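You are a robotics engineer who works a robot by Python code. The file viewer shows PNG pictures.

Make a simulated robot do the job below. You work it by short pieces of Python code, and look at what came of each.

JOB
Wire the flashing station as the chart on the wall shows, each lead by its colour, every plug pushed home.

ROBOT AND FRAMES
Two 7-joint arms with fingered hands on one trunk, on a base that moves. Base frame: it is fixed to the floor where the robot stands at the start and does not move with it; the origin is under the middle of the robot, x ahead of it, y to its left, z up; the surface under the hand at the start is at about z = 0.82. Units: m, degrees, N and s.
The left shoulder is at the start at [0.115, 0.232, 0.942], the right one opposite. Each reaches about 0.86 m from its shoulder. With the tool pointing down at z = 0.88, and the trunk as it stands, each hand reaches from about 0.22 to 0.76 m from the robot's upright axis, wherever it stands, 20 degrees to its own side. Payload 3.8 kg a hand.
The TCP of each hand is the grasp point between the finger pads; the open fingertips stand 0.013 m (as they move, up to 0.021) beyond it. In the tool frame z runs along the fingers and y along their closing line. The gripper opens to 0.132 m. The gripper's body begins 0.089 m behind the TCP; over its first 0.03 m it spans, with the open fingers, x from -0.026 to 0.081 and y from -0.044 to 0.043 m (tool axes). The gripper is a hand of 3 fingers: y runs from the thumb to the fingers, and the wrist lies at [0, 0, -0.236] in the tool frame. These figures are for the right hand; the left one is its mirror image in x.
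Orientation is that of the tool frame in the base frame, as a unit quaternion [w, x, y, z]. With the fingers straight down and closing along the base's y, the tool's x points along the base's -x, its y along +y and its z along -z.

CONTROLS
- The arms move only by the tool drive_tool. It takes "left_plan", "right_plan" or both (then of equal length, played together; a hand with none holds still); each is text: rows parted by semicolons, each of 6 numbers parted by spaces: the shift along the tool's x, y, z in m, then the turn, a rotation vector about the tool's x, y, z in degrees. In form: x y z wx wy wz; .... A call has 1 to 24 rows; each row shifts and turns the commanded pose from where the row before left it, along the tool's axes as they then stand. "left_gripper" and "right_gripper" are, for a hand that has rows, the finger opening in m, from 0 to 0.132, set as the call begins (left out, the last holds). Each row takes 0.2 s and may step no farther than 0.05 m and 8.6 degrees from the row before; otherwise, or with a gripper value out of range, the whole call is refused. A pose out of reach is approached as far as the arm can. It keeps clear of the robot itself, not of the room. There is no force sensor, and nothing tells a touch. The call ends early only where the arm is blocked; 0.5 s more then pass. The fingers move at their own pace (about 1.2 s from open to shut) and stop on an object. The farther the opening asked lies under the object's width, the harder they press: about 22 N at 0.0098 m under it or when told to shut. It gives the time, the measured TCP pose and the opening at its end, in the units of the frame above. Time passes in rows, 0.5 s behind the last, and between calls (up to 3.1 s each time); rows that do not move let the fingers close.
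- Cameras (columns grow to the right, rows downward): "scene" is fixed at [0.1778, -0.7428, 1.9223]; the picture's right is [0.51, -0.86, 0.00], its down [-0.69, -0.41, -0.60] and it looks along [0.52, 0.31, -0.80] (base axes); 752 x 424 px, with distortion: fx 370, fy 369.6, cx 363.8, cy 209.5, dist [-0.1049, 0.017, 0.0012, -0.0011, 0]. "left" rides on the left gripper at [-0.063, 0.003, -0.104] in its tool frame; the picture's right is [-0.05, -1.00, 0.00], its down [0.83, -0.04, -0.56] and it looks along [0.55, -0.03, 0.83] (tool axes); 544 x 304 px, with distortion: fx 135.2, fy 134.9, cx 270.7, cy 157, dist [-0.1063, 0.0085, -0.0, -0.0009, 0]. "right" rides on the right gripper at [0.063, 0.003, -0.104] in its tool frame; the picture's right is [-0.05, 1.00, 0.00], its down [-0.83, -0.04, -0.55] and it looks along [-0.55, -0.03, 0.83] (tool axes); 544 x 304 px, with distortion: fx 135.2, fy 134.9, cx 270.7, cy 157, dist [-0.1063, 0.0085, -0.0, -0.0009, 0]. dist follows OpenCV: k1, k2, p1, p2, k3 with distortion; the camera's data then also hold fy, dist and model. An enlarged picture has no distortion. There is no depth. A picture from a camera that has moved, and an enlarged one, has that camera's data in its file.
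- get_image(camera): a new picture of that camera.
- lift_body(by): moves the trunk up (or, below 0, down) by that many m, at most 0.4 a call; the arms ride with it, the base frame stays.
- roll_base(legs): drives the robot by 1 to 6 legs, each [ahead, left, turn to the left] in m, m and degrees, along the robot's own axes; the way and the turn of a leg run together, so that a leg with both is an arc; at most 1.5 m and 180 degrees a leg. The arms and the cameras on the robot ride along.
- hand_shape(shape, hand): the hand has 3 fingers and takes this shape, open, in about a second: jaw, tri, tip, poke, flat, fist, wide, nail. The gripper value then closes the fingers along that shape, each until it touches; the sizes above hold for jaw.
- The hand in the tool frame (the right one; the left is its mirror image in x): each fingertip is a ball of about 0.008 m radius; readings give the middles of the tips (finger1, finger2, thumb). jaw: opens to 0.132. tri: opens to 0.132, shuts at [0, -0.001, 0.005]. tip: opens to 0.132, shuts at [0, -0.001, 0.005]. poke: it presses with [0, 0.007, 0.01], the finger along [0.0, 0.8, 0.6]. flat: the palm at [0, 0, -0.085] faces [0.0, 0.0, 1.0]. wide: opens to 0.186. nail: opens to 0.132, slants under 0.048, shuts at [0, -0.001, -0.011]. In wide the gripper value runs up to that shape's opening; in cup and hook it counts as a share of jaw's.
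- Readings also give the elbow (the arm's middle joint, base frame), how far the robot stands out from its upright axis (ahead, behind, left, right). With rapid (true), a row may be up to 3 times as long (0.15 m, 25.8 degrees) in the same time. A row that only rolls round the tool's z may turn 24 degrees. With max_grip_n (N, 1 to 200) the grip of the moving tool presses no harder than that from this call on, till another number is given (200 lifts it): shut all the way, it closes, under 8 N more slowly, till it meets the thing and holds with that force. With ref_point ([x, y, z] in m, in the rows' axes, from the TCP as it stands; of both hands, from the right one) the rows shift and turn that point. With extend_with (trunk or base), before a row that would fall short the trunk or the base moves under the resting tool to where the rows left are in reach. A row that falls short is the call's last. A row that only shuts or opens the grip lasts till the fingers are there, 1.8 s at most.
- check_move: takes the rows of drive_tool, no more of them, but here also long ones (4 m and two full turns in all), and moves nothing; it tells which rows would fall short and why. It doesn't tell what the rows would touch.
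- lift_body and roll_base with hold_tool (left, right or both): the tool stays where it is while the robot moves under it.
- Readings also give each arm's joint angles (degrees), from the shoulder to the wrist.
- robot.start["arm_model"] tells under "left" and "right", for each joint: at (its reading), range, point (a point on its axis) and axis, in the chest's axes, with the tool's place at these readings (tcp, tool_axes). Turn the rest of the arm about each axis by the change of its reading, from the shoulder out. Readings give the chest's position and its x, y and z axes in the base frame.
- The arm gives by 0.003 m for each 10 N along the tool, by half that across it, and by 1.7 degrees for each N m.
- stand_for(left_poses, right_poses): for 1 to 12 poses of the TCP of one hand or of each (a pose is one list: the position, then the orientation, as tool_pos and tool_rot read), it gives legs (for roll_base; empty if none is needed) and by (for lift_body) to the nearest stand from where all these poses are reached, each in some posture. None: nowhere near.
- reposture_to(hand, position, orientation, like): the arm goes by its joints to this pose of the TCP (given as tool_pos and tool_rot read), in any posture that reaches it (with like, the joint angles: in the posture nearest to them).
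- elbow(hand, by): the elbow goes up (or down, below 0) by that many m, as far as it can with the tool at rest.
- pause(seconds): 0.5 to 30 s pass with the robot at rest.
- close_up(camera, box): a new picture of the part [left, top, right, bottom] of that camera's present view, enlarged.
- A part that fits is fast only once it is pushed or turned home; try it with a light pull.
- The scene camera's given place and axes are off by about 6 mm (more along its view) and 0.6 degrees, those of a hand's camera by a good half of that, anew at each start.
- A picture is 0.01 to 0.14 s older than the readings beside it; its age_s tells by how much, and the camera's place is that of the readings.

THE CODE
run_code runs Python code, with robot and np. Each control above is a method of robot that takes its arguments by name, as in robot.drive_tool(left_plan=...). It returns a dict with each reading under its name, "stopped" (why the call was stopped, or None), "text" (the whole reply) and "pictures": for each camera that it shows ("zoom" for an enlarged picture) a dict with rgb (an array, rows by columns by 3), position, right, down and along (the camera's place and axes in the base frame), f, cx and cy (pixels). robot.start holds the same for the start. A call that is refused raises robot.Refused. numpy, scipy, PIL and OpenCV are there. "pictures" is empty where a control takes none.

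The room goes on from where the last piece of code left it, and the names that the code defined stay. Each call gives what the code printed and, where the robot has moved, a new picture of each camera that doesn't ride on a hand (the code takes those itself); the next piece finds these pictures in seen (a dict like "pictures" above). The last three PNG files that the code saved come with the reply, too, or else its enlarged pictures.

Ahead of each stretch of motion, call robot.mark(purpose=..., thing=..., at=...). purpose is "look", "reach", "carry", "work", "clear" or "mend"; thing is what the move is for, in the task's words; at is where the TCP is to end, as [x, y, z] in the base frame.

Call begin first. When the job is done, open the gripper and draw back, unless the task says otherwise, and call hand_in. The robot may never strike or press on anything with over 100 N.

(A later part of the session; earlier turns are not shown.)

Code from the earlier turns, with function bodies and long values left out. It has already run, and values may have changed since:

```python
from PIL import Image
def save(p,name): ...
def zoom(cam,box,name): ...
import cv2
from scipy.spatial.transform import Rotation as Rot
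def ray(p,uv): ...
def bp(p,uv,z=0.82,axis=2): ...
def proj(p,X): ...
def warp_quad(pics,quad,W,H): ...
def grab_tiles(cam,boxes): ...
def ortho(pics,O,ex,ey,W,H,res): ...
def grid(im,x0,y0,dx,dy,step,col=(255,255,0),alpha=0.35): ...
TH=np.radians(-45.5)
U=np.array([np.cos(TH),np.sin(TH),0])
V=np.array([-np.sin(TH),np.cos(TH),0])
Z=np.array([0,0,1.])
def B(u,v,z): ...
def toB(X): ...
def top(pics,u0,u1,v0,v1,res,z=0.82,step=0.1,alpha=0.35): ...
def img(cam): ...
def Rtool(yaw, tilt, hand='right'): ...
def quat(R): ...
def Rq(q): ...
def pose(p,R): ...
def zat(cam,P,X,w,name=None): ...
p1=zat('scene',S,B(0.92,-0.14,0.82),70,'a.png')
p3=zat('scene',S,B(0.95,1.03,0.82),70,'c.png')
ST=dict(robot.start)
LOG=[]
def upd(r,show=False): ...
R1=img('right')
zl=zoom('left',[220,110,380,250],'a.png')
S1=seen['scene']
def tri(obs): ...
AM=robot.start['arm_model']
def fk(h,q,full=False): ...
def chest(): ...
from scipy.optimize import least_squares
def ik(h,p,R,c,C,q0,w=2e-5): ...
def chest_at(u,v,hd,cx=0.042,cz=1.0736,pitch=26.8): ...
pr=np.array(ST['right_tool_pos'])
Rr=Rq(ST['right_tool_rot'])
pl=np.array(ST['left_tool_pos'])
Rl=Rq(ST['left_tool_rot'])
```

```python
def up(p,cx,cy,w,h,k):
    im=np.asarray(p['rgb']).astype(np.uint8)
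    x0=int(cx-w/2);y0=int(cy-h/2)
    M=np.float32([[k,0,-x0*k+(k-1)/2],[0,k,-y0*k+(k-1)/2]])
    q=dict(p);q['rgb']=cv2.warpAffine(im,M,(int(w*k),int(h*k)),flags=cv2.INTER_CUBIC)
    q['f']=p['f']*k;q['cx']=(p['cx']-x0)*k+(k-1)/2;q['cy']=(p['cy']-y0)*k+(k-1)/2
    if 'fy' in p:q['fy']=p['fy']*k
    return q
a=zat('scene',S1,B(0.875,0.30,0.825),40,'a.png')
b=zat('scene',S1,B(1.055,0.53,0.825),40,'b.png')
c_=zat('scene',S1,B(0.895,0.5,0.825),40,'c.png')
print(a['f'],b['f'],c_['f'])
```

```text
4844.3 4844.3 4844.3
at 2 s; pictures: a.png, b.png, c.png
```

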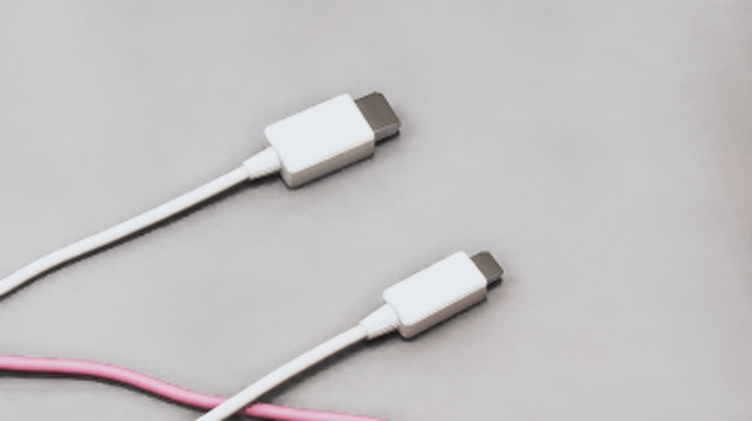

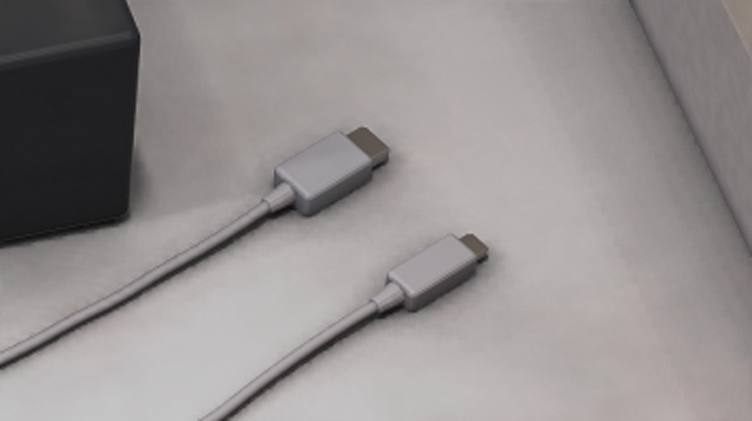

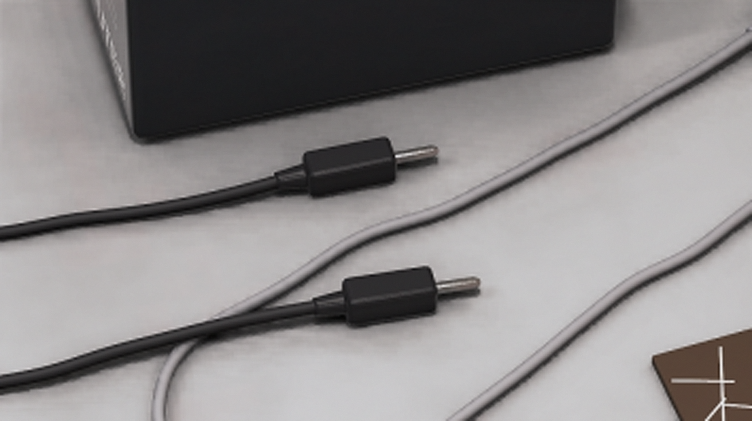

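```python
def fitbox(p,pts,z0=0.82):
    # pts: dict (sx,sy,sz)->uv ; sx -1 back/+1 front, sy +1 left, sz 0 bottom/1 top
    c0=toB(bp(p,np.mean(list(pts.values()),0),z0+0.005))
    def f(x):
        u,v,a,L,W,H=x;fw=np.cos(a)*U+np.sin(a)*V;l=np.cross(Z,fw)
        return np.concatenate([proj(p,B(u,v,z0)+k[0]*L/2*fw+k[1]*W/2*l+k[2]*H*Z)-uv for k,uv in pts.items()])
    s=least_squares(f,[c0[0],c0[1],0.2,0.026,0.015,0.008]);x=s.x.copy();x[2]=np.degrees(x[2]);return x.round(4),s.fun.round(1)
print(fitbox(b,{(-1,1,1):(273,169),(-1,-1,1):(307,201),(1,-1,1):(374,163),(1,1,1):(339,129),(-1,-1,0):(306,218),(1,-1,0):(372,179)}))
print(fitbox(b,{(-1,1,1):(385,272),(-1,-1,1):(411,297),(1,-1,1):(478,257),(1,1,1):(452,233),(-1,-1,0):(409,313),(1,-1,0):(476,272)}))
print(fitbox(a,{(-1,1,1):(262,129),(-1,-1,1):(289,175),(1,-1,1):(376,138),(1,1,1):(347,92),(-1,-1,0):(289,190),(1,-1,0):(375,153)}))
print(fitbox(a,{(-1,1,1):(381,293),(-1,-1,1):(405,326),(1,-1,1):(488,283),(1,1,1):(463,249),(-1,-1,0):(405,340),(1,-1,0):(487,297)}))
print(fitbox(c_,{(-1,1,1):(341,278),(-1,-1,1):(349,308),(1,-1,1):(438,296),(1,1,1):(431,264),(-1,-1,0):(349,328),(1,-1,0):(437,315)}))
print(fitbox(p3,{(-1,1,1):(318,199),(-1,-1,1):(323,221),(1,-1,1):(381,216),(1,1,1):(376,195),(-1,-1,0):(323,237),(1,-1,0):(381,231)}))
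print(fitbox(p1,{(-1,1,1):(519,182),(-1,-1,1):(581,175),(1,-1,1):(602,270),(1,1,1):(539,279)}))
print(fitbox(p1,{(-1,1,1):(357,201),(-1,-1,1):(404,196),(1,-1,1):(423,292),(1,1,1):(377,298)}))
# tool-frame IK with flipped wrist
for stand in [(0.36,0.22,0)]:
  c,C=chest_at(*stand);print(stand)
  for name,P,yaw in [('blueC',(0.92,-0.15,0.83),-95),('blueA',(0.97,-0.16,0.83),-98),('orA',(0.83,0.1,0.83),38),('grC',(0.84,-0.165,0.83),-15),('orph',(0.99,-0.195,0.84),0),('one',(0.99,0.278,0.86),0),('host',(0.99,0.32,0.86),0)]:
    for tilt in (0,20):
        q,e=ik('right',B(*P),Rtool(yaw,tilt),c,C,np.array([125,70,-90,80,110,-80,-50.]))
        print('  ',name,tilt,q.round(0),round(e,4))
```

```text
(array([1.04400e+00, 5.49300e-01, 2.29482e+01, 2.67000e-02, 1.67000e-02,
       7.60000e-03]), array([-0.6, -0.4,  0.6,  0. ,  0.3, -0.8, -0.1,  1.2, -0.3, -0.2,  0.1,
        0.1]))
(array([1.06380e+00, 5.03300e-01, 2.28874e+01, 2.67000e-02, 1.21000e-02,
       7.10000e-03]), array([-0.2,  0.5,  0.2, -0.1,  0.4, -0.1, -0.1, -0.2, -0.1, -0.5, -0.2,
        0.5]))
(array([8.66000e-01, 3.26400e-01, 1.31102e+01, 2.67000e-02, 1.69000e-02,
       7.50000e-03]), array([-1. , -0.1,  0.6, -0.4,  0. , -0.2,  0.1,  0.7,  0.1, -0.2,  0.2,
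        0.2]))
(array([8.83500e-01, 2.71000e-01, 1.74827e+01, 2.63000e-02, 1.23000e-02,
       7.00000e-03]), array([-0.4, -0.4,  0.6,  0.1,  0.2, -0.3, -0. ,  0.7, -0.3,  0.1, -0.1,
       -0.1]))
(array([ 0.8908,  0.4675, -3.3192,  0.0264,  0.0118,  0.0091]), array([ 0.3, -0.6, -0.1,  0.4,  0.2, -0.5, -0.8,  0.7, -0.3, -0.1,  0.6,
        0.1]))
(array([ 0.9363,  1.0249, -5.4274,  0.0267,  0.0159,  0.0085]), array([ 0.4,  0.6, -0.5,  0.2, -0.3, -0.1,  0.2, -0.7,  0.2, -0.3,  0.1,
        0.3]))
(array([ 8.65500e-01, -2.37000e-01, -9.84518e+01,  1.80000e-02,
       -1.24000e-02,  3.68100e-01]), array([-0.8, -0.3, -0.6,  0.6,  0.7,  1.2,  0.6, -1.5]))
(array([-40.1197, -37.372 , -98.132 ,  -4.1335,   2.1   , 169.5835]), array([ 0.2, -0.1, -0.6,  0.1,  0.6,  0.5, -0.3, -0.6]))
(0.36, 0.22, 0)
   blueC 0 [ 118.   81. -103.   87.  106.  -72.   32.] 0.0
   blueC 20 [ 120.   72. -104.   89.   90.  -84.   47.] 0.0
   blueA 0 [ 117.   73. -103.   70.  110.  -74.   27.] 0.0
   blueA 20 [ 120.   64. -106.   72.   94.  -83.   39.] 0.0
   orA 0 [121.  61. -93. 112.  97. -74. -53.] 0.0
   orA 20 [114.  73. -90. 128.  76. -60. -42.] 0.0
   grC 0 [115.  95. -99. 106. 100. -72. -41.] 0.0
   grC 20 [112. 104. -98. 125.  74. -60. -23.] 0.0
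   orph 0 [112.  70. -94.  58. 107. -80. -80.] 0.0
   orph 20 [112.  86. -96.  86.  95. -56. -64.] 0.0
   one 0 [125.  12. -92.  29. 109. -86. -47.] 0.0001
   one 20 [128.  26. -96.  69.  89. -69. -18.] 0.0
   host 0 [126.   0. -92.  11. 109. -87. -53.] 0.0084
   host 20 [129.  18. -97.  59.  92. -70. -20.] 0.0
at 2 s; pictures: none, as the robot has not moved
```

```python
robot.mark(purpose='reach',thing='blue lead',at=[float(x) for x in B(0.92,-0.15,0.93)])
r=upd(robot.hand_shape(shape='nail',hand='right'))
print(ST['right_fingertips'],ST['right_gripper_width'],ST['right_shape'])
R2=img('right');save(R2,'a.png')
```

```text
[[0.011, 0.0738, 0.0046], [-0.0123, 0.0744, 0.0046], [-0.0002, -0.0748, 0.0044]] 0.1321 nail
at 3 s; pictures: scene, a.png
```

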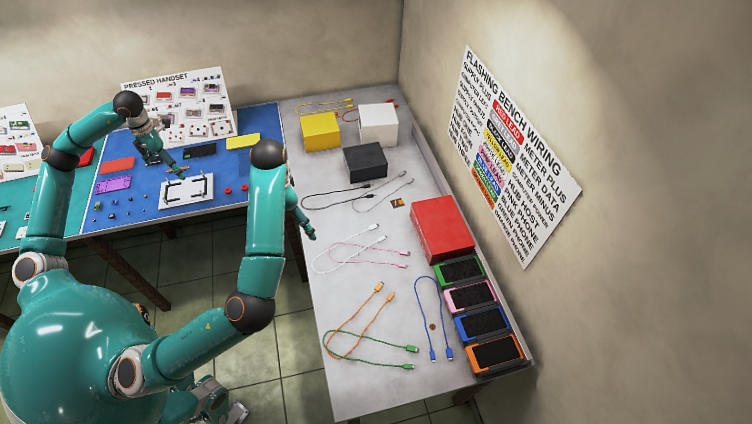

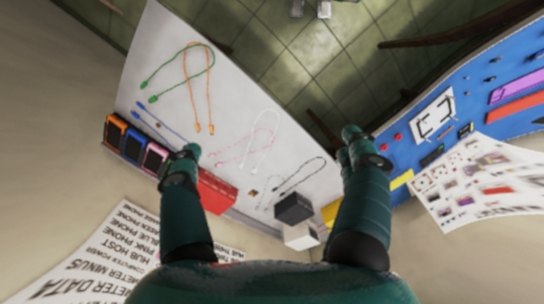

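```python
STAND=(0.40,0.24,0)
def pre(P,R,stand=STAND):
    # pose now that becomes (P,R) after the base has gone to the stand
    Rz=Rot.from_euler('z',np.degrees(TH)+stand[2],degrees=True).as_matrix()
    return Rz.T@(P-B(stand[0],stand[1],0)),Rz.T@R
c,C=chest()
pR,RR=pre(B(0.93,-0.13,1.0),Rtool(-95,0))
qR,e=ik('right',pR,RR,c,C,np.array([125,70,-95,80,105,-85,30.]));print(pR,qR.round(0),e)
pL,RL=pre(B(0.77,0.63,1.0),Rtool(0,10,'left'))
qL,e=ik('left',pL,RL,c,C,np.array([125,70,-90,100,105,-80,-50.]));print(pL,qL.round(0),e)
try:
    r=upd(robot.reposture_to(hand='right',position=[float(x) for x in pR],orientation=quat(RR),like=[float(x) for x in qR]),True)
except robot.Refused as ex: print('REF',ex)
```

```text
[ 0.53 -0.37  1.  ] [132.  87. -93.  88. 109. -96.  34.] 2.7657503602458926e-06
[0.37 0.39 1.  ] [131. 121. -82. 129. 109. -93. -53.] 7.901840963520054e-06
clock: 9.1
left_tool_pos: [0.5167, 0.1761, 1.1279]
left_tool_rot: [0.001, 0.0, 1.0, -0.002]
left_gripper_width: 0.1318
left_shape: jaw
left_fingertips: [[-0.012, 0.0739, 0.0044], [0.0128, 0.0741, 0.0049], [0.0003, -0.0748, 0.0044]]
left_joint angles: [136.0, 62.0, -68.5, 79.8, -68.7, 115.0, -35.3]
left_elbow: [0.3418, 0.3769, 1.2276]
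right_tool_pos: [0.5306, -0.3694, 1.0001]
right_tool_rot: [0.002, 0.738, 0.674, 0.0]
right_gripper_width: 0.1322
right_shape: nail
right_fingertips: [[0.011, 0.0738, 0.0046], [-0.0123, 0.0744, 0.0046], [-0.0002, -0.0748, 0.0044]]
right_joint angles: [129.2, 87.3, -88.7, 88.2, 108.0, -96.8, 34.0]
right_elbow: [0.257, -0.4872, 1.1917]
trunk travel left (down, up): [-0.375, 0.107]
robot x, y, heading: [-0.0014, -0.0022, 0.1]
stands out: [0.615, 0.28, 0.447, 0.56]
chest position: [0.0416, -0.0004, 1.0738]
chest axes: [[0.893, 0.0, -0.4501], [0.0, 1.0, 0.0], [0.4501, 0.0, 0.893]]
at 9 s; pictures: scene
```

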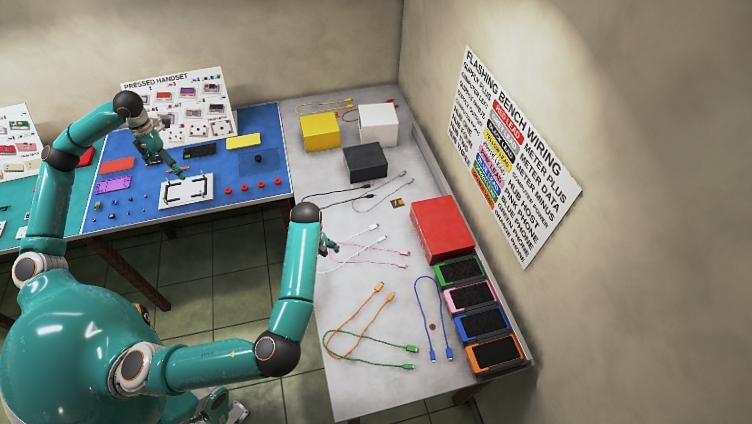

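```python
R3=img('right')
pL,RL=pre(B(0.79,0.62,1.02),Rtool(0,10,'left'))
qL,e=ik('left',pL,RL,c,C,np.array([125,90,-90,100,105,-80,-50.]));print(pL,qL.round(0),e)
robot.mark(purpose='reach',thing='grey lead',at=[float(x) for x in B(0.79,0.62,1.02)])
r=upd(robot.reposture_to(hand='left',position=[float(x) for x in pL],orientation=quat(RL),like=[float(x) for x in qL]))
print(ST['left_joint angles'],ST['left_elbow'],ST['left_tool_pos'],ST['stands out'])
# arc leg: what body-frame way gives the wanted end point?
d=B(STAND[0],STAND[1],0)[:2];a=TH
M=np.array([[np.sin(a),-(1-np.cos(a))],[1-np.cos(a),np.sin(a)]])/a
leg=np.linalg.solve(M,d);print(d,leg)
for s in np.linspace(0,1,6):
    aa=a*s+1e-9;Ms=np.array([[np.sin(aa),-(1-np.cos(aa))],[1-np.cos(aa),np.sin(aa)]])/aa
    print(toB(np.r_[Ms@leg*s,0]).round(3))
```

```text
[0.39 0.38 1.02] [133. 116. -81. 124. 110. -95. -51.] 4.697405925708365e-06
[120.2, 115.7, -68.9, 124.0, 110.9, -94.2, -51.4] [0.1122, 0.5441, 1.1787] [0.3898, 0.3795, 1.0208] [0.615, 0.28, 0.618, 0.56]
[ 0.45154381 -0.11708196] [0.47404952 0.06842776]
[0. 0. 0.]
[0.063 0.072 0.   ]
[0.136 0.134 0.   ]
[0.218 0.183 0.   ]
[0.307 0.219 0.   ]
[0.4  0.24 0.  ]
at 15 s; pictures: scene
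```

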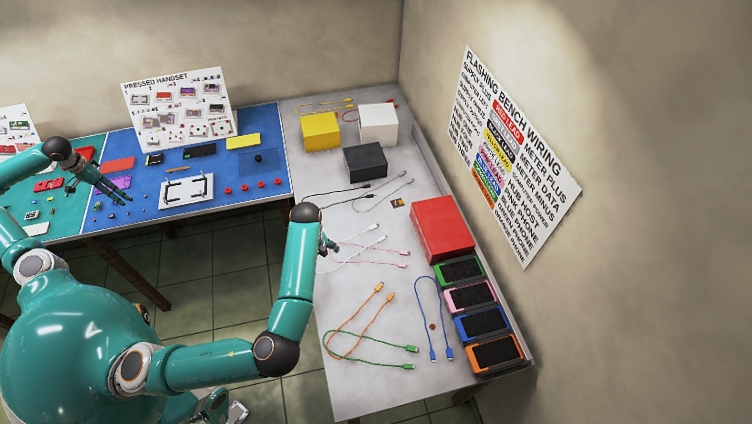

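```python
S2=seen['scene']
tiles1=grab_tiles('scene',[[x,y,x+125,y+70] for y in (90,145,190) for x in (80,180)])
robot.mark(purpose='reach',thing='blue lead',at=[float(x) for x in B(0.93,-0.13,1.0)])
r=upd(robot.roll_base(legs=[[float(leg[0]),float(leg[1]),-45.5]]))
def cur(h): return np.array(ST[h+'_tool_pos']),Rq(ST[h+'_tool_rot'])
def ypr(R,h='right'):
    y=R[:,1]*(1 if h=='right' else -1); f=np.cross(y,Z);f/=np.linalg.norm(f)
    return np.degrees([np.arctan2(f@V,f@U),np.arctan2(R[:,2]@f,-R[2,2]),np.arcsin(y[2])])
def stat(hs=('left','right')):
    for h in hs:
        p,R=cur(h);print(h,toB(p).round(4),ypr(R,h).round(2),'w',ST[h+'_gripper_width'],'q',np.round(ST[h+'_joint angles']).astype(int).tolist())
stat();x=ST['robot x, y, heading'];print(toB(np.r_[x[:2],0]),x[2])
PICS={}
def snap(h,name):
    p=img(h);p['tool']=cur(h) if h!='scene' else None;p['hand']=h;PICS[name]=p;return p
def show(p,name,k=2,rot=True):
    im=np.asarray(p['rgb']).astype(np.uint8)
    if rot: im=im[::-1,::-1]
    Image.fromarray(cv2.resize(im,None,fx=k,fy=k,interpolation=cv2.INTER_CUBIC)).save(name)
show(snap('right','r1'),'a.png');show(snap('left','l1'),'b.png')
```

```text
left [0.7865 0.6173 1.0224] [-0.11  9.83  0.02] w 0.1318 q [120, 116, -69, 124, 111, -94, -51]
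right [ 0.9254 -0.1332  1.0008] [-95.35   0.12   0.32] w 0.1322 q [131, 87, -91, 88, 108, -96, 34]
[0.39590455 0.23723341 0.        ] -45.6
at 18 s; pictures: scene, a.png, b.png
```

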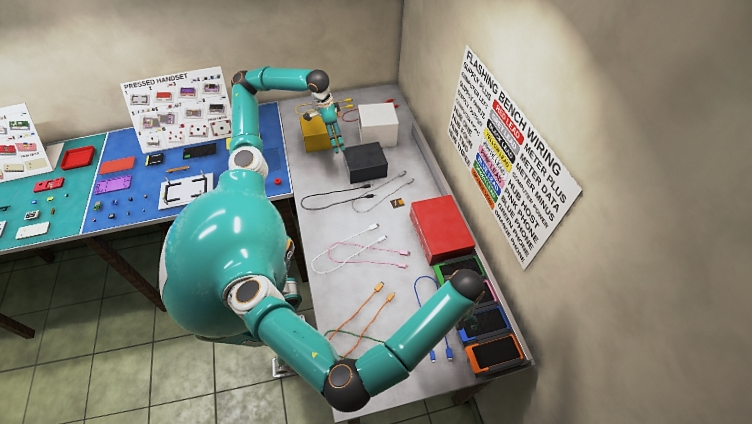

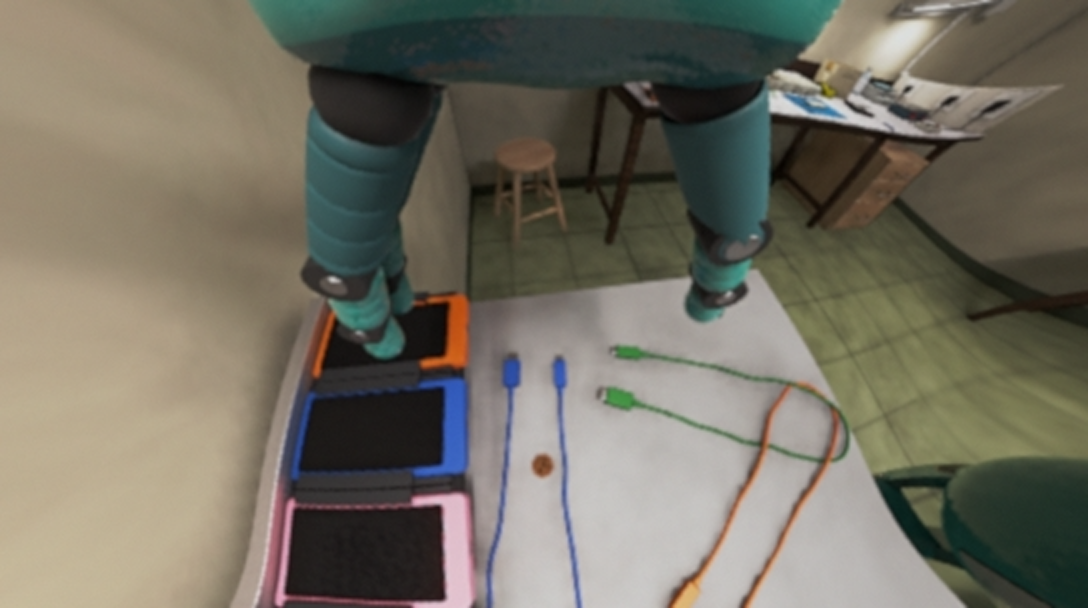

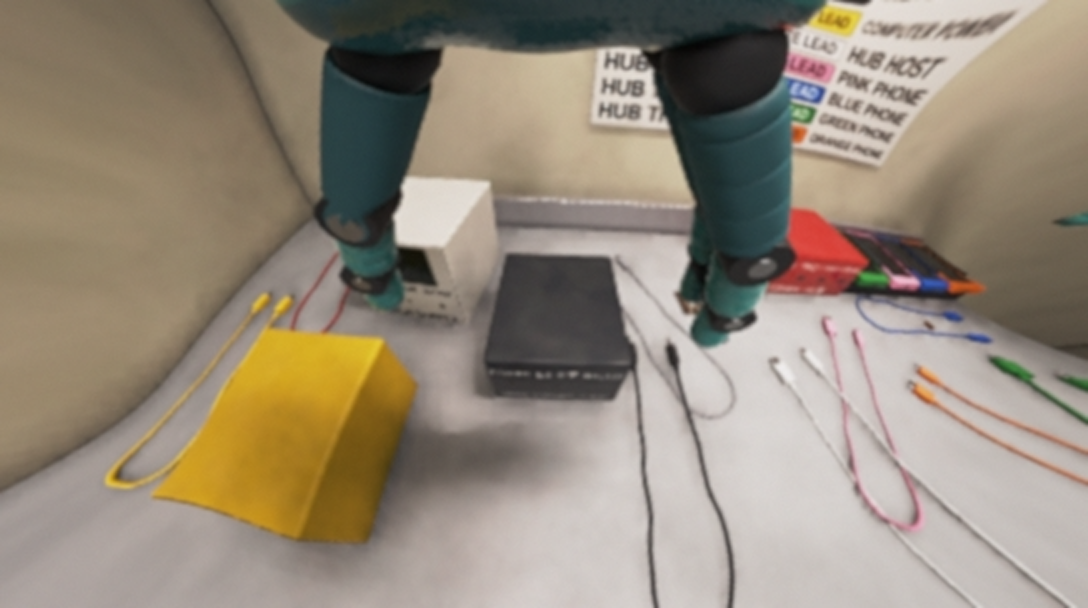

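```python
def hz(h,X,w=90,name=None,key=None,P=None):
    P=P or snap(h,'_tmp')
    p=zat(h,P,X,w)
    p['tool']=cur(h) if h!='scene' else None;p['hand']=h
    if h!='scene':  # turn the picture upright
        H,W=p['rgb'].shape[:2];p=dict(p);p['rgb']=np.ascontiguousarray(np.asarray(p['rgb'])[::-1,::-1])
        p['right']=-np.array(p['right']);p['down']=-np.array(p['down']);p['cx']=W-1-p['cx'];p['cy']=H-1-p['cy']
    if key:PICS[key]=p
    if name:save(up(p,p['rgb'].shape[1]/2,p['rgb'].shape[0]/2,p['rgb'].shape[1],p['rgb'].shape[0],2),name)
    return p
def up2(p): return up(p,p['rgb'].shape[1]/2,p['rgb'].shape[0]/2,p['rgb'].shape[1],p['rgb'].shape[0],2)
a=hz('right',B(0.915,-0.135,0.825),110,'a.png','r1z')
print(a['f'],a['cx'],a['cy'])
T_r1=[hz('right',B(u,v,0.83),100) for u,v in [(1.05,-0.19),(1.05,-0.1),(1.05,-0.02),(0.95,-0.07),(0.85,0.05),(0.75,-0.1)]]
b=hz('left',B(0.83,0.61,0.86),100,'b.png','l1comp')
c_=hz('left',B(0.93,0.79,0.88),100,'c.png','l1sup')
```

```text
620.6 242.10000000000002 -88.19999999999999
at 18 s; pictures: a.png, b.png, c.png
```

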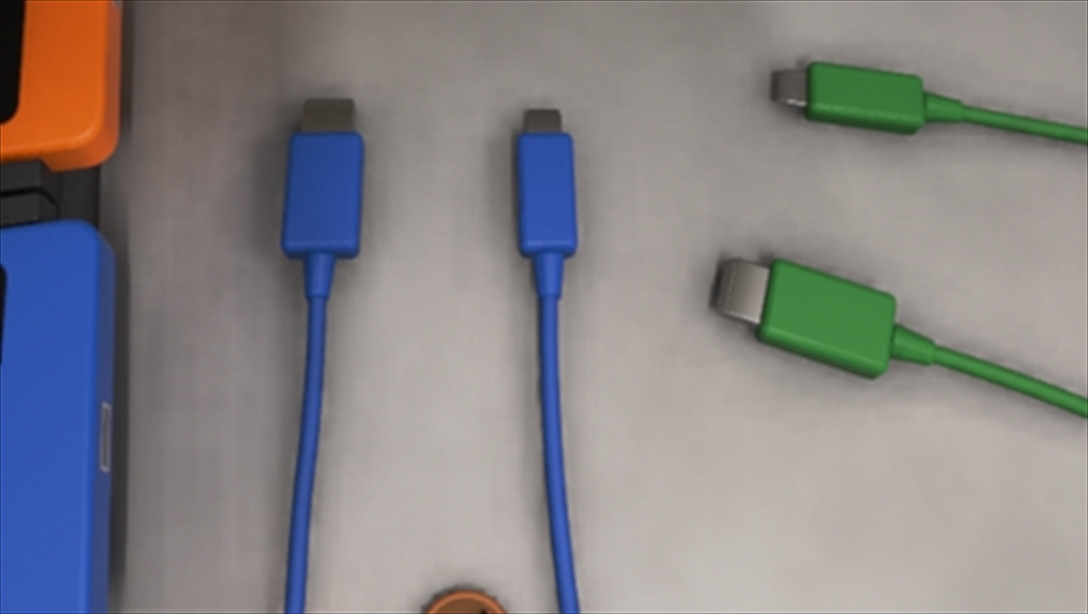

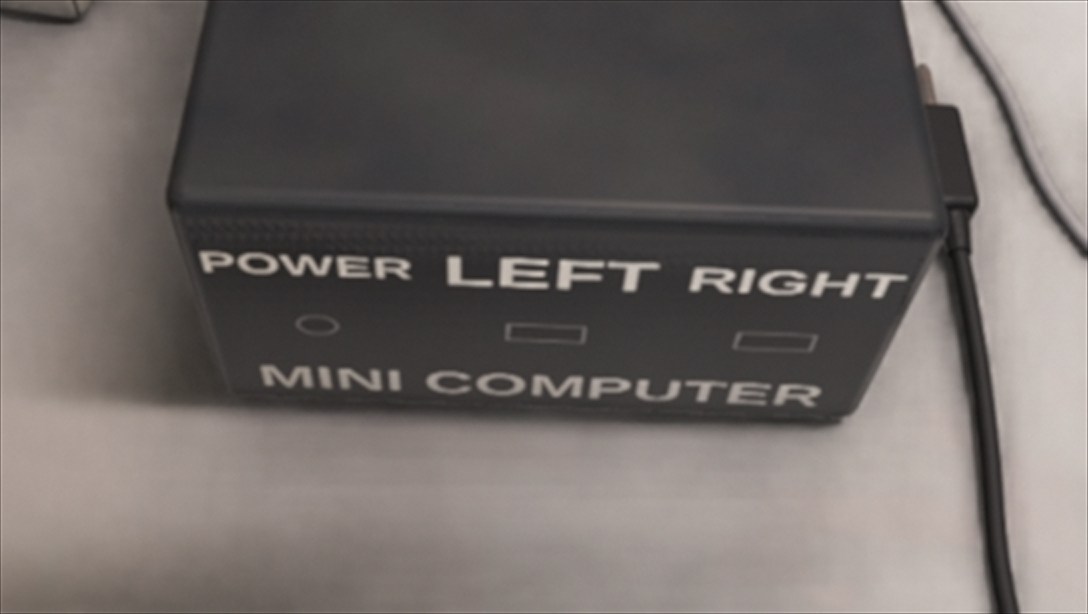

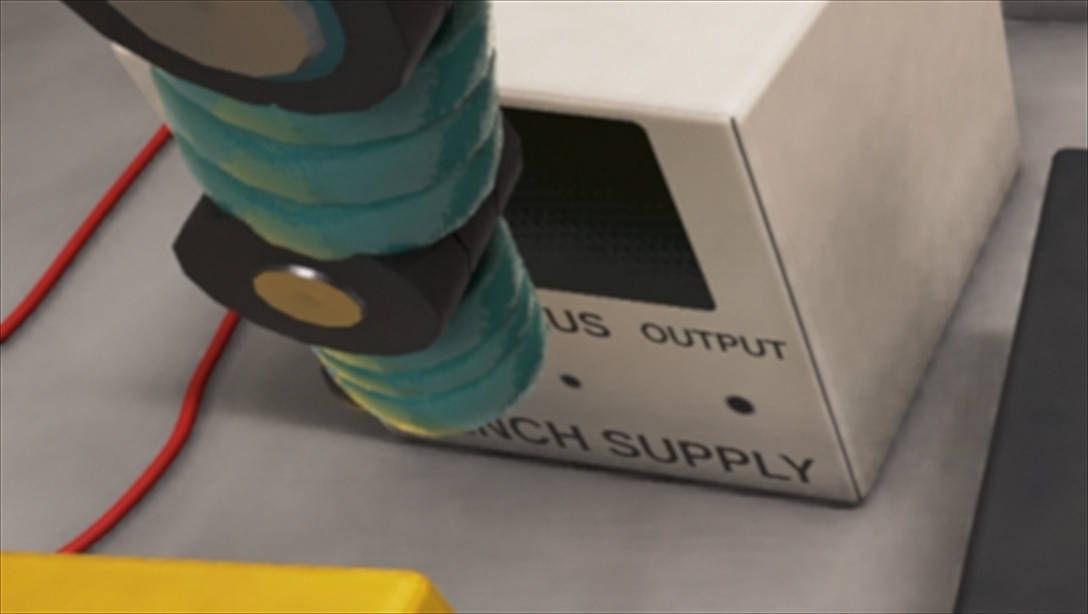

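```python
A2=up2(a)
for n,uv1,uv2 in [('blC',(546.5,190),(390,247)),('blA',(323,190),(560,226)),('grA',(827,318),(173,171)),('grC',(865,96),(147,357))]:
    X,e=tri([(A2,uv1),(p1,uv2)]);print(n,toB(X).round(4),np.round(e,4),toB(bp(A2,uv1,0.827)).round(4),toB(bp(p1,uv2,0.827)).round(4))
d=toB(bp(A2,(544.5,133),0.827)-bp(A2,(548,247),0.827));print(d,np.degrees(np.arctan2(d[1],d[0])))
CMD={h:cur(h) for h in('left','right')}
def rows_for(p0,R0,wps,step=0.035,ang=7.5,ease=True):
    rows=[];p,R=p0.copy(),R0.copy()
    for (p1,R1) in wps:
        rv=Rot.from_matrix(R.T@R1).as_rotvec()
        n=max(1,int(np.ceil(max(np.linalg.norm(p1-p)/step,np.degrees(np.linalg.norm(rv))/ang)-1e-9)))
        pa,Ra=p.copy(),R.copy()
        for i in range(1,n+1):
            pn=pa+(p1-pa)*i/n;Rn=Ra@Rot.from_rotvec(rv*i/n).as_matrix()
            rows.append(np.r_[R.T@(pn-p),np.degrees(Rot.from_matrix(R.T@Rn).as_rotvec())]);p,R=pn,Rn
    return rows
def txt(rows): return '; '.join(' '.join('%.6f'%x for x in r) for r in rows)
def go(h,wps,grip=None,step=0.035,ang=7.5,hold=0,prehold=0,check=False,quiet=False,**kw):
    p0,R0=CMD[h]
    rows=[np.zeros(6)]*prehold+rows_for(p0,R0,wps,step,ang)+[np.zeros(6)]*hold
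    if check:
        print(len(rows),robot.check_move(**{h+'_plan':txt(rows[:24])})['text']);return
    for i in range(0,len(rows),24):
        args={h+'_plan':txt(rows[i:i+24])};args.update(kw)
        if grip is not None and i==0: args[h+'_gripper']=float(grip)
        r=upd(robot.drive_tool(**args))
        if r.get('stopped'):
            CMD[h]=cur(h);stat([h]);return r
    if wps: CMD[h]=(wps[-1][0].copy(),wps[-1][1].copy())
    if not quiet:
        stat([h]);p,R=cur(h);print('   off cmd mm',(toB(p-CMD[h][0])*1000).round(1),'deg',np.degrees(toB(Rot.from_matrix(R@CMD[h][1].T).as_rotvec())).round(2))
    return r
go('right',[(B(0.919,-0.145,0.875),Rtool(-96,0))],check=True)
```

```text
blC [ 0.9137 -0.154   0.8372] [0.0036 0.0036] [ 0.9098 -0.155   0.827 ] [ 0.9194 -0.1536  0.827 ]
blA [ 0.9624 -0.1607  0.8368] [0.004 0.004] [ 0.9595 -0.1624  0.827 ] [ 0.9692 -0.1598  0.827 ]
grA [ 0.8611 -0.1194  0.8395] [0.0028 0.0028] [ 0.8556 -0.1195  0.827 ] [ 0.8653 -0.1183  0.827 ]
grC [ 0.838  -0.1651  0.8363] [0.0033 0.0033] [ 0.8322 -0.166   0.827 ] [ 0.842  -0.1654  0.827 ]
[-0.0036273  -0.02549567  0.        ] -98.09720256449997
4 every row is in reach
right fingertips at the last pose, as now bent (base frame): [[0.596, -0.808, 0.869], [0.577, -0.823, 0.869], [0.494, -0.699, 0.871]]
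at 18 s; pictures: scene
```

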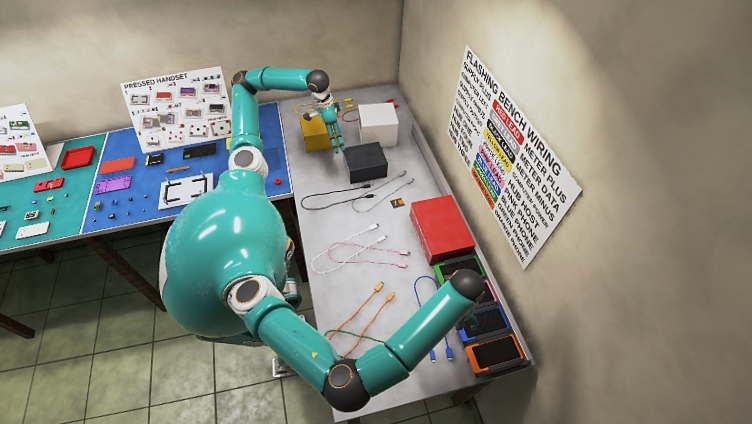

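```python
def mark(purpose,thing,P): robot.mark(purpose=purpose,thing=thing,at=[float(x) for x in P])
mark('reach','blue lead',B(0.911,-0.148,0.83))
r=go('right',[(B(0.911,-0.148,0.885),Rtool(-98,0))],grip=0.026,step=0.022)
print(ST['right_fingertips'])
show(snap('right','r2'),'a.png')
a=hz('right',B(0.911,-0.152,0.84),160,'b.png','r2z')
```

```text
right [ 0.9111 -0.1485  0.8852] [-9.792e+01  1.100e-01 -4.000e-02] w 0.0453 q [118, 91, -93, 97, 104, -81, 38]
   off cmd mm [ 0.1 -0.5  0.2] deg [-0.1   0.05  0.08]
[[0.0119, 0.0244, -0.0106], [-0.012, 0.0235, -0.0121], [-0.0001, -0.0336, -0.0098]]
at 20 s; pictures: scene, a.png, b.png
```

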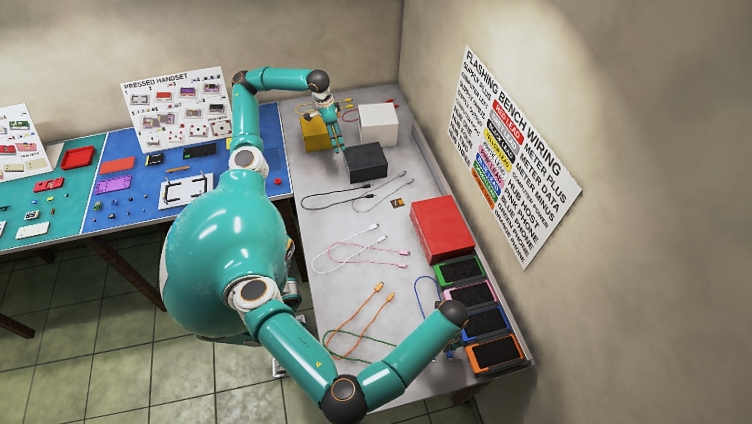

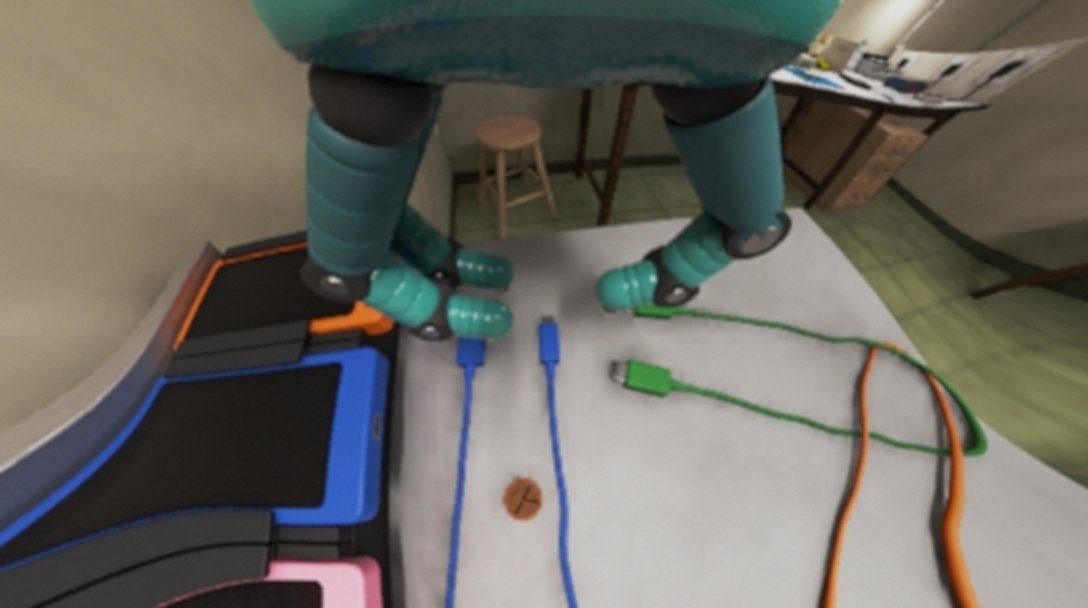

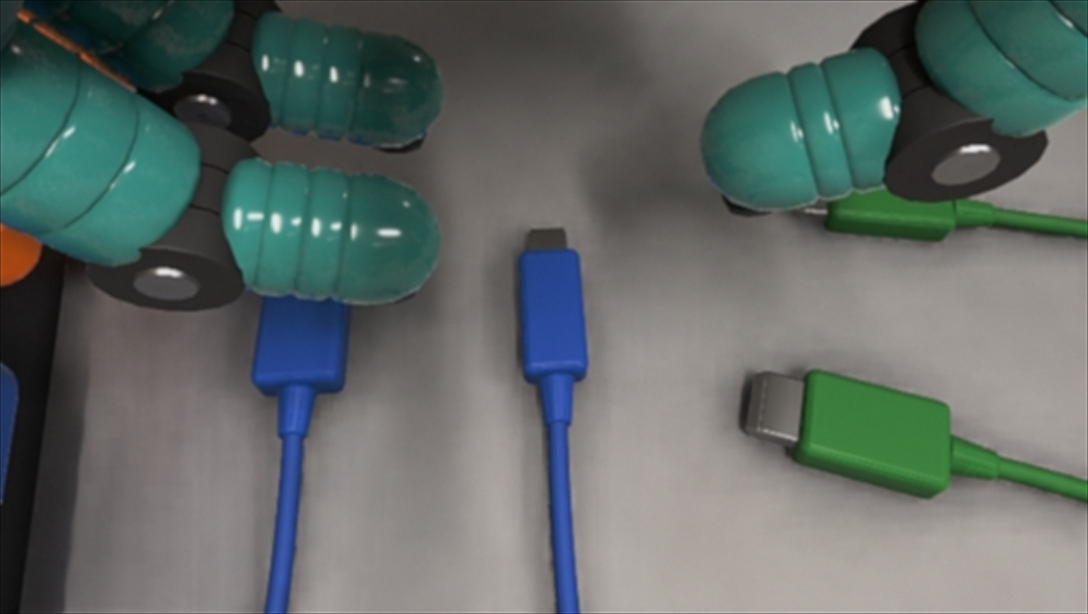

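```python
A2=up2(a);A1=up2(PICS['r1z'])
for n,uv1,uv2 in [('blC fl',(517,133),(520,250)),('blC fr',(573,133),(581,250)),('grA c',(827,318),(874,430))]:
    X,e=tri([(A1,uv1),(A2,uv2)]);print(n,toB(X).round(4),np.round(e,4),toB(bp(A1,uv1,0.827)).round(4),toB(bp(A2,uv2,0.827)).round(4))
mark('mend','blue lead',B(0.911,-0.148,0.862))
r=upd(robot.hand_shape(shape='jaw',hand='right'))
r=go('right',[(B(0.911,-0.148,0.885),Rtool(-98,0)),(B(0.911,-0.148,0.868),Rtool(-98,0))],grip=0.026,step=0.004)
print(ST['right_fingertips'])
show(snap('right','r3'),'a.png')
a=hz('right',B(0.911,-0.152,0.84),160,'b.png','r3z')
```

```text
blC fl [ 0.9134 -0.1701  0.824 ] [0.0006 0.0006] [ 0.9143 -0.169   0.827 ] [ 0.913  -0.1686  0.827 ]
blC fr [ 0.9003 -0.1688  0.8221] [0.0006 0.0006] [ 0.9015 -0.1672  0.827 ] [ 0.9004 -0.1662  0.827 ]
grA c [ 0.8571 -0.1182  0.8325] [0.0003 0.0003] [ 0.8556 -0.1195  0.827 ] [ 0.8547 -0.1191  0.827 ]
right [ 0.911  -0.1483  0.8669] [-9.792e+01  1.100e-01 -4.000e-02] w 0.0261 q [118, 91, -97, 97, 104, -78, 37]
   off cmd mm [-0.  -0.3 -1.1] deg [-0.1   0.05  0.08]
[[0.0123, 0.0203, 0.004], [-0.012, 0.021, 0.005], [-0.0001, -0.0213, 0.0034]]
at 24 s; pictures: scene, a.png, b.png
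```

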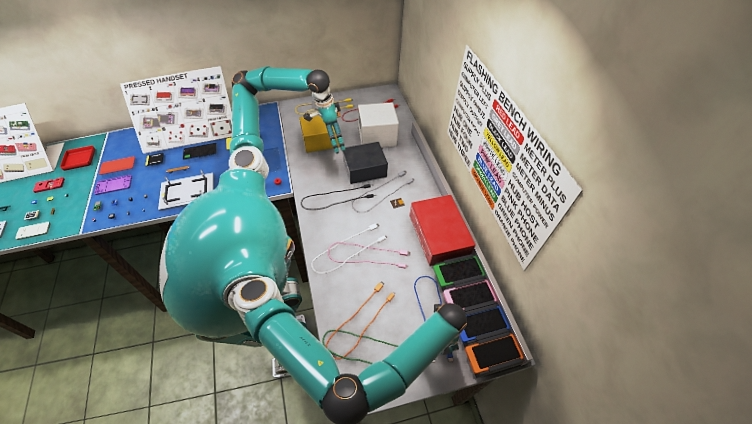

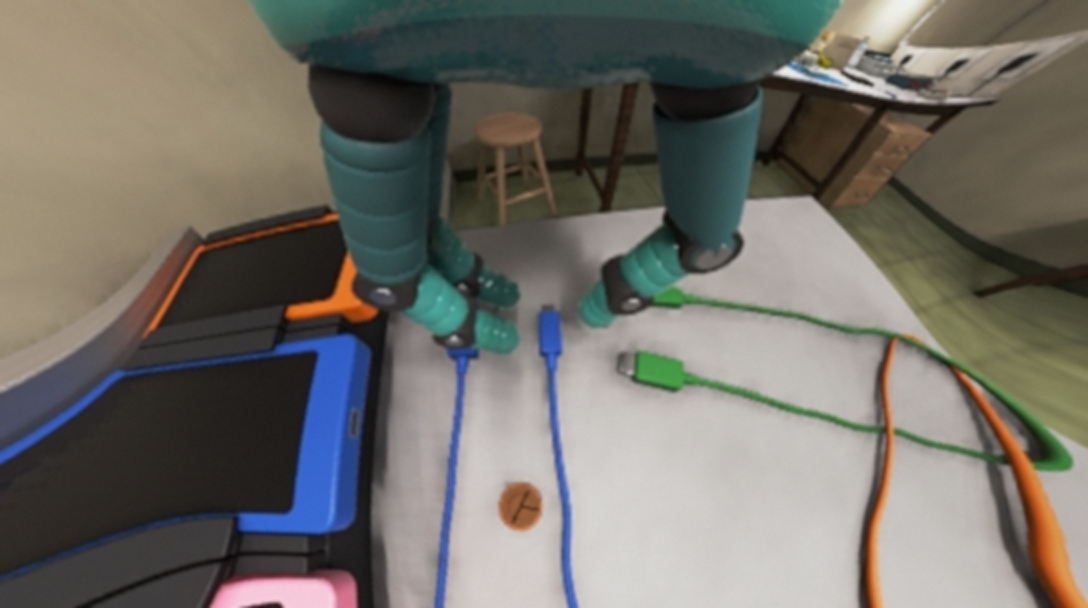

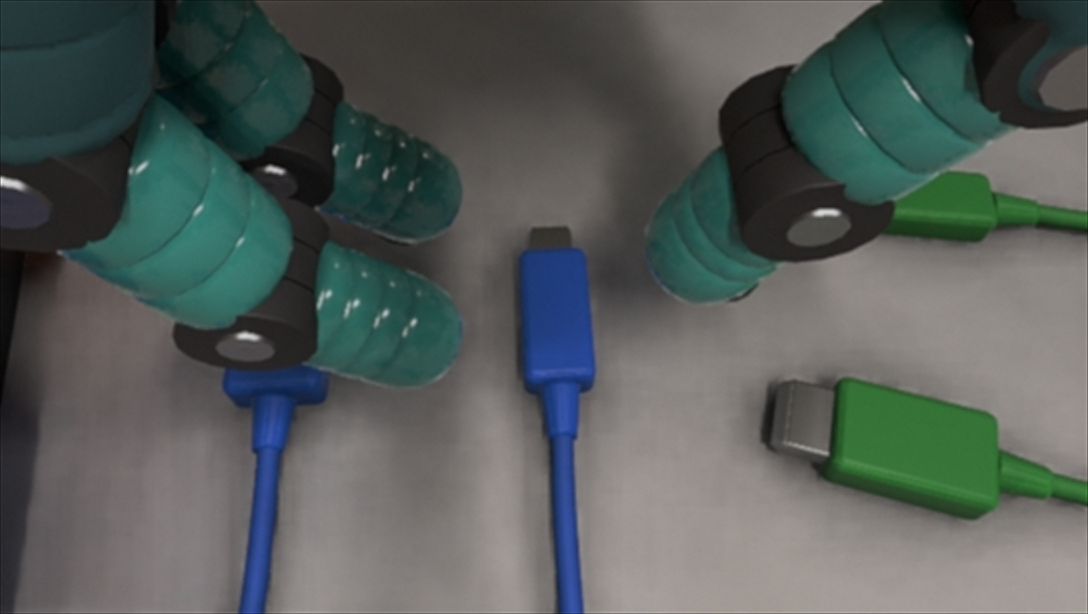

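```python
A3=up2(a)
def overlay(p,segs=(),pts=(),circ=(),name='a.png'):
    im=np.asarray(p['rgb']).astype(np.uint8).copy();k=16
    for s in segs:
        q=proj(p,np.array(s[0])); cv2.polylines(im,[np.round(q*k).astype(np.int32)],False,s[1],1,cv2.LINE_AA,4)
    for X,col in pts:
        q=proj(p,X);cv2.circle(im,tuple(np.round(q*k).astype(int).tolist()),2*k,col,1,cv2.LINE_AA,4)
    for X,rad,col in circ:
        d=X-p['position'];d/=np.linalg.norm(d);e1=np.cross(d,p['right']);e1/=np.linalg.norm(e1);e2=np.cross(d,e1)
        t=np.linspace(0,2*np.pi,50)[:,None];q=proj(p,X+rad*(np.cos(t)*e1+np.sin(t)*e2))
        cv2.polylines(im,[np.round(q*k).astype(np.int32)],False,col,1,cv2.LINE_AA,4)
    Image.fromarray(im).save(name)
pt,Rt=cur('right')
tips=np.array([[0.012,0.0207,0.0045],[-0.012,0.0207,0.0045],[0,-0.0213,0.0037]])
overlay(A3,circ=[(pt+Rt@t,0.008,(255,255,0)) for t in tips])
for k in ('r1z','r2z','r3z'):
    p=PICS[k];pt_,Rt_=p['tool'];print((Rt_.T@(p['position']-pt_)).round(5),(Rt_.T@np.stack([p['right'],p['down'],p['along']],1)).T.round(4).tolist())
for k in ('l1comp',):
    p=PICS[k];pt_,Rt_=p['tool'];print((Rt_.T@(p['position']-pt_)).round(5),(Rt_.T@np.stack([p['right'],p['down'],p['along']],1)).T.round(4).tolist())
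```

```text
[ 0.06245  0.00377 -0.10391] [[0.051, -0.9988, 0.0001], [0.8313, 0.0425, 0.5542], [-0.5535, -0.0282, 0.8324]]
[ 0.06432  0.00361 -0.10312] [[0.0509, -0.9987, 0.0019], [0.8315, 0.0434, 0.5539], [-0.5533, -0.0266, 0.8326]]
[ 0.06218  0.00364 -0.10322] [[0.0523, -0.9986, 0.0009], [0.8306, 0.0441, 0.5552], [-0.5545, -0.0283, 0.8317]]
[-0.06374  0.00294 -0.10167] [[0.0519, 0.9987, -0.0004], [-0.8299, 0.0433, 0.5562], [0.5555, -0.0285, 0.8311]]
at 24 s; pictures: a.png
```

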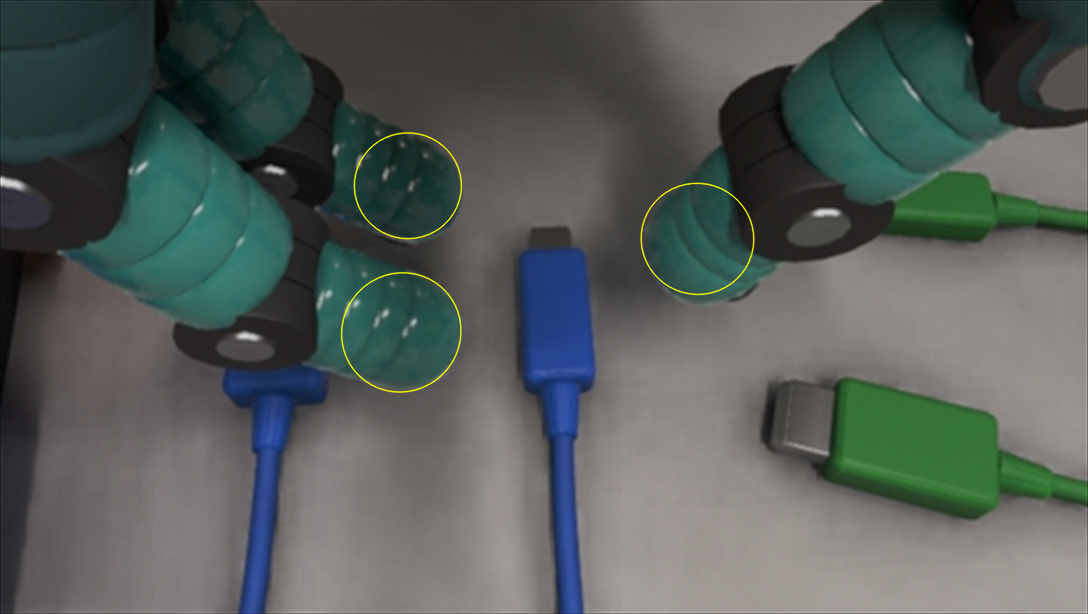

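```python
for i in range(3):
    r=robot.get_image(camera='right');p=r['pictures']['right']
    print(list(r.keys()) if i==0 else '',r.get('right_tool_pos'),r.get('right_tool_rot'),p['position'],p['along'],r.get('clock'),p['age_s'])
print(ST['right_tool_pos'],ST['right_tool_rot'],ST['clock'],ST['right_joint angles'])
print(r['text'])
c,C=chest();P,T=fk('right',ST['right_joint angles']);print(c+C@P,CMD['right'][0])
for k in ('r2','r2z','r3','r3z'):print(k,PICS[k]['position'],PICS[k]['tool'][0])
```

```text
['stopped', 'text', 'taken', 'pictures'] None None [ 0.585  -0.7195  0.97  ] [-0.4637 -0.3082 -0.8306] None 0.104
 None None [ 0.585  -0.7195  0.97  ] [-0.4637 -0.3082 -0.8306] None 0.104
 None None [ 0.585  -0.7195  0.97  ] [-0.4637 -0.3082 -0.8306] None 0.104
[0.5327, -0.7537, 0.8669] [0.0, 0.95, 0.314, -0.001] 24.0 [118.4, 90.6, -96.9, 97.4, 103.6, -77.7, 37.4]
taken
[ 0.53168579 -0.75371135  0.86689724] [ 0.53296727 -0.75350573  0.868     ]
r2 [ 0.5867 -0.7184  0.9882] [ 0.5327 -0.7539  0.8852]
r2z [ 0.5867 -0.7184  0.9882] [ 0.5327 -0.7539  0.8852]
r3 [ 0.585  -0.7195  0.97  ] [ 0.5327 -0.7537  0.8669]
r3z [ 0.585  -0.7195  0.97  ] [ 0.5327 -0.7537  0.8669]
at 24 s; pictures: none, as the robot has not moved
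```

```python
MOUNT={'right':dict(t=np.array([0.063,0.003,-0.104]),R=np.array([[0.0514,-0.9987,0.001],[0.8311,0.0433,0.5544],[-0.5538,-0.0277,0.8322]]).T),
       'left':dict(t=np.array([-0.063,0.003,-0.104]),R=np.array([[0.0519,0.9987,-0.0004],[-0.8305,0.0433,0.5553],[0.5546,-0.0285,0.8316]]).T)}
for h in MOUNT:
    u_,_,v_=np.linalg.svd(MOUNT[h]['R']);MOUNT[h]['R']=u_@v_
def at_pose(p,P,R,h=None):
    # the (upright) enlarged picture p, placed by tool pose P,R and my own mount
    m=MOUNT[h or p['hand']];q=dict(p);q['position']=P+R@m['t'];Rc=R@m['R']
    q['right'],q['down'],q['along']=Rc[:,0],Rc[:,1],Rc[:,2];return q
def in_tool(p): return at_pose(p,np.zeros(3),np.eye(3))
T3=in_tool(A3)
for n,uv,x in [('th dist',(818,228),0.0095),('th mid',(1070,80),0.0115),('f1 dist',(246,346),0.0215),('f1 mid',(5,200),0.0235)]:
    print(n,bp(T3,uv,x,0).round(4))
DIM={'C':dict(L=0.0262,W=0.012,H=0.007,l=0.0067,w=0.0083,h=0.0026),
     'A':dict(L=0.0262,W=0.0165,H=0.008,l=0.010,w=0.012,h=0.0045),
     'N':dict(L=0.0262,W=0.012,H=0.009,l=0.013,w=0.004,h=0.004),
     'D':dict(L=0.0262,W=0.016,H=0.009,l=0.009,w=0.0055,h=0.0055)}
def plug_segs(F,R,k):
    # F: middle of the body's front face; R columns: forward,left,up
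    d=DIM[k];segs=[]
    def box(x0,x1,w,h,col):
        for x in(x0,x1): segs.append(([F+R@np.array([x,a*w/2,b*h/2]) for a,b in[(1,1),(1,-1),(-1,-1),(-1,1),(1,1)]],col))
        for a,b in[(1,1),(1,-1),(-1,-1),(-1,1)]: segs.append(([F+R@np.array([x,a*w/2,b*h/2]) for x in(x0,x1)],col))
    box(-d['L'],0,d['W'],d['H'],(255,255,0));box(0,d['l'],d['w'],d['h'],(255,0,255));return segs
def Ryaw(yaw):
    a=np.radians(yaw);f=np.cos(a)*U+np.sin(a)*V;return np.stack([f,np.cross(Z,f),Z],1)
W3=at_pose(A3,*CMD['right'])
fl,fr,bl,br=[toB(bp(W3,uv,0.827)) for uv in [(520,249),(587,249),(525,380),(596,378)]]
print(fl,fr,bl,br);F=(fl+fr)/2;d=F-(bl+br)/2;yaw=np.degrees(np.arctan2(d[1],d[0]));print(F,np.linalg.norm(d),yaw,np.linalg.norm(fl-fr))
Fw=B(F[0],F[1],0.8235)
overlay(W3,plug_segs(Fw,Ryaw(yaw),'C'))
```

```text
th dist [ 0.0095 -0.0334 -0.013 ]
th mid [ 0.0115 -0.0494 -0.0419]
f1 dist [ 0.0215  0.0351 -0.0127]
f1 mid [ 0.0235  0.0439 -0.0469]
[ 0.91189722 -0.16887485  0.827     ] [ 0.89914395 -0.16640088  0.827     ] [ 0.91566052 -0.14245713  0.827     ] [ 0.90325969 -0.14043209  0.827     ]
[ 0.90552058 -0.16763786  0.827     ] 0.026487851297483243 -98.55329895746203 0.012991003661000502
at 24 s; pictures: a.png
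```

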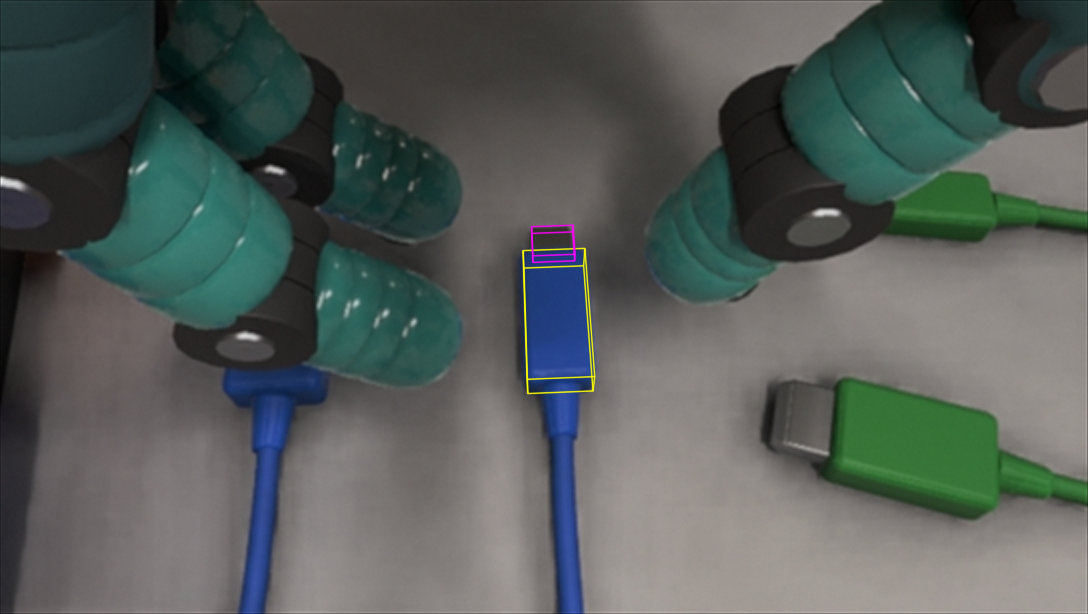

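```python
DIM['C']['W']=0.0126
def grasp_pose(F,yaw,h='right',s=0.0208,l=-0.0007,psi=10,z=0.832,tilt=0):
    sg=1 if h=='right' else -1;R=Ryaw(yaw);P=F-s*R[:,0]+sg*l*R[:,1];P=P.copy();P[2]=z
    return P,Rtool(yaw+sg*psi,tilt,h)
Pg,Rg=grasp_pose(Fw,-98.2)
mark('reach','blue lead',Pg)
r=go('right',[(Pg+0.012*Z,Rg),(Pg,Rg)],step=0.012,ang=5)
print(ST['right_fingertips'])
TIP=lambda h: CMD[h][0]+CMD[h][1]@np.array([-0.008 if h=='right' else 0.008,0,0.008])
a=hz('right',TIP('right'),120,None,'r4z');A4=up2(a);W4=at_pose(A4,*CMD['right'])
overlay(W4,plug_segs(Fw,Ryaw(-98.2),'C'));print(toB(a['position']-W4['position']))
```

```text
right [ 0.9067 -0.1464  0.8359] [-8.834e+01  4.000e-02  1.100e-01] w 0.0268 q [114, 90, -97, 98, 102, -73, 29]
   off cmd mm [-1.1  0.6  3.9] deg [-0.04 -0.11 -0.14]
[[0.0123, 0.0203, 0.004], [-0.012, 0.021, 0.005], [-0.0001, -0.0213, 0.0034]]
[-0.00019515  0.00024312  0.001     ]
at 25 s; pictures: scene, a.png
```

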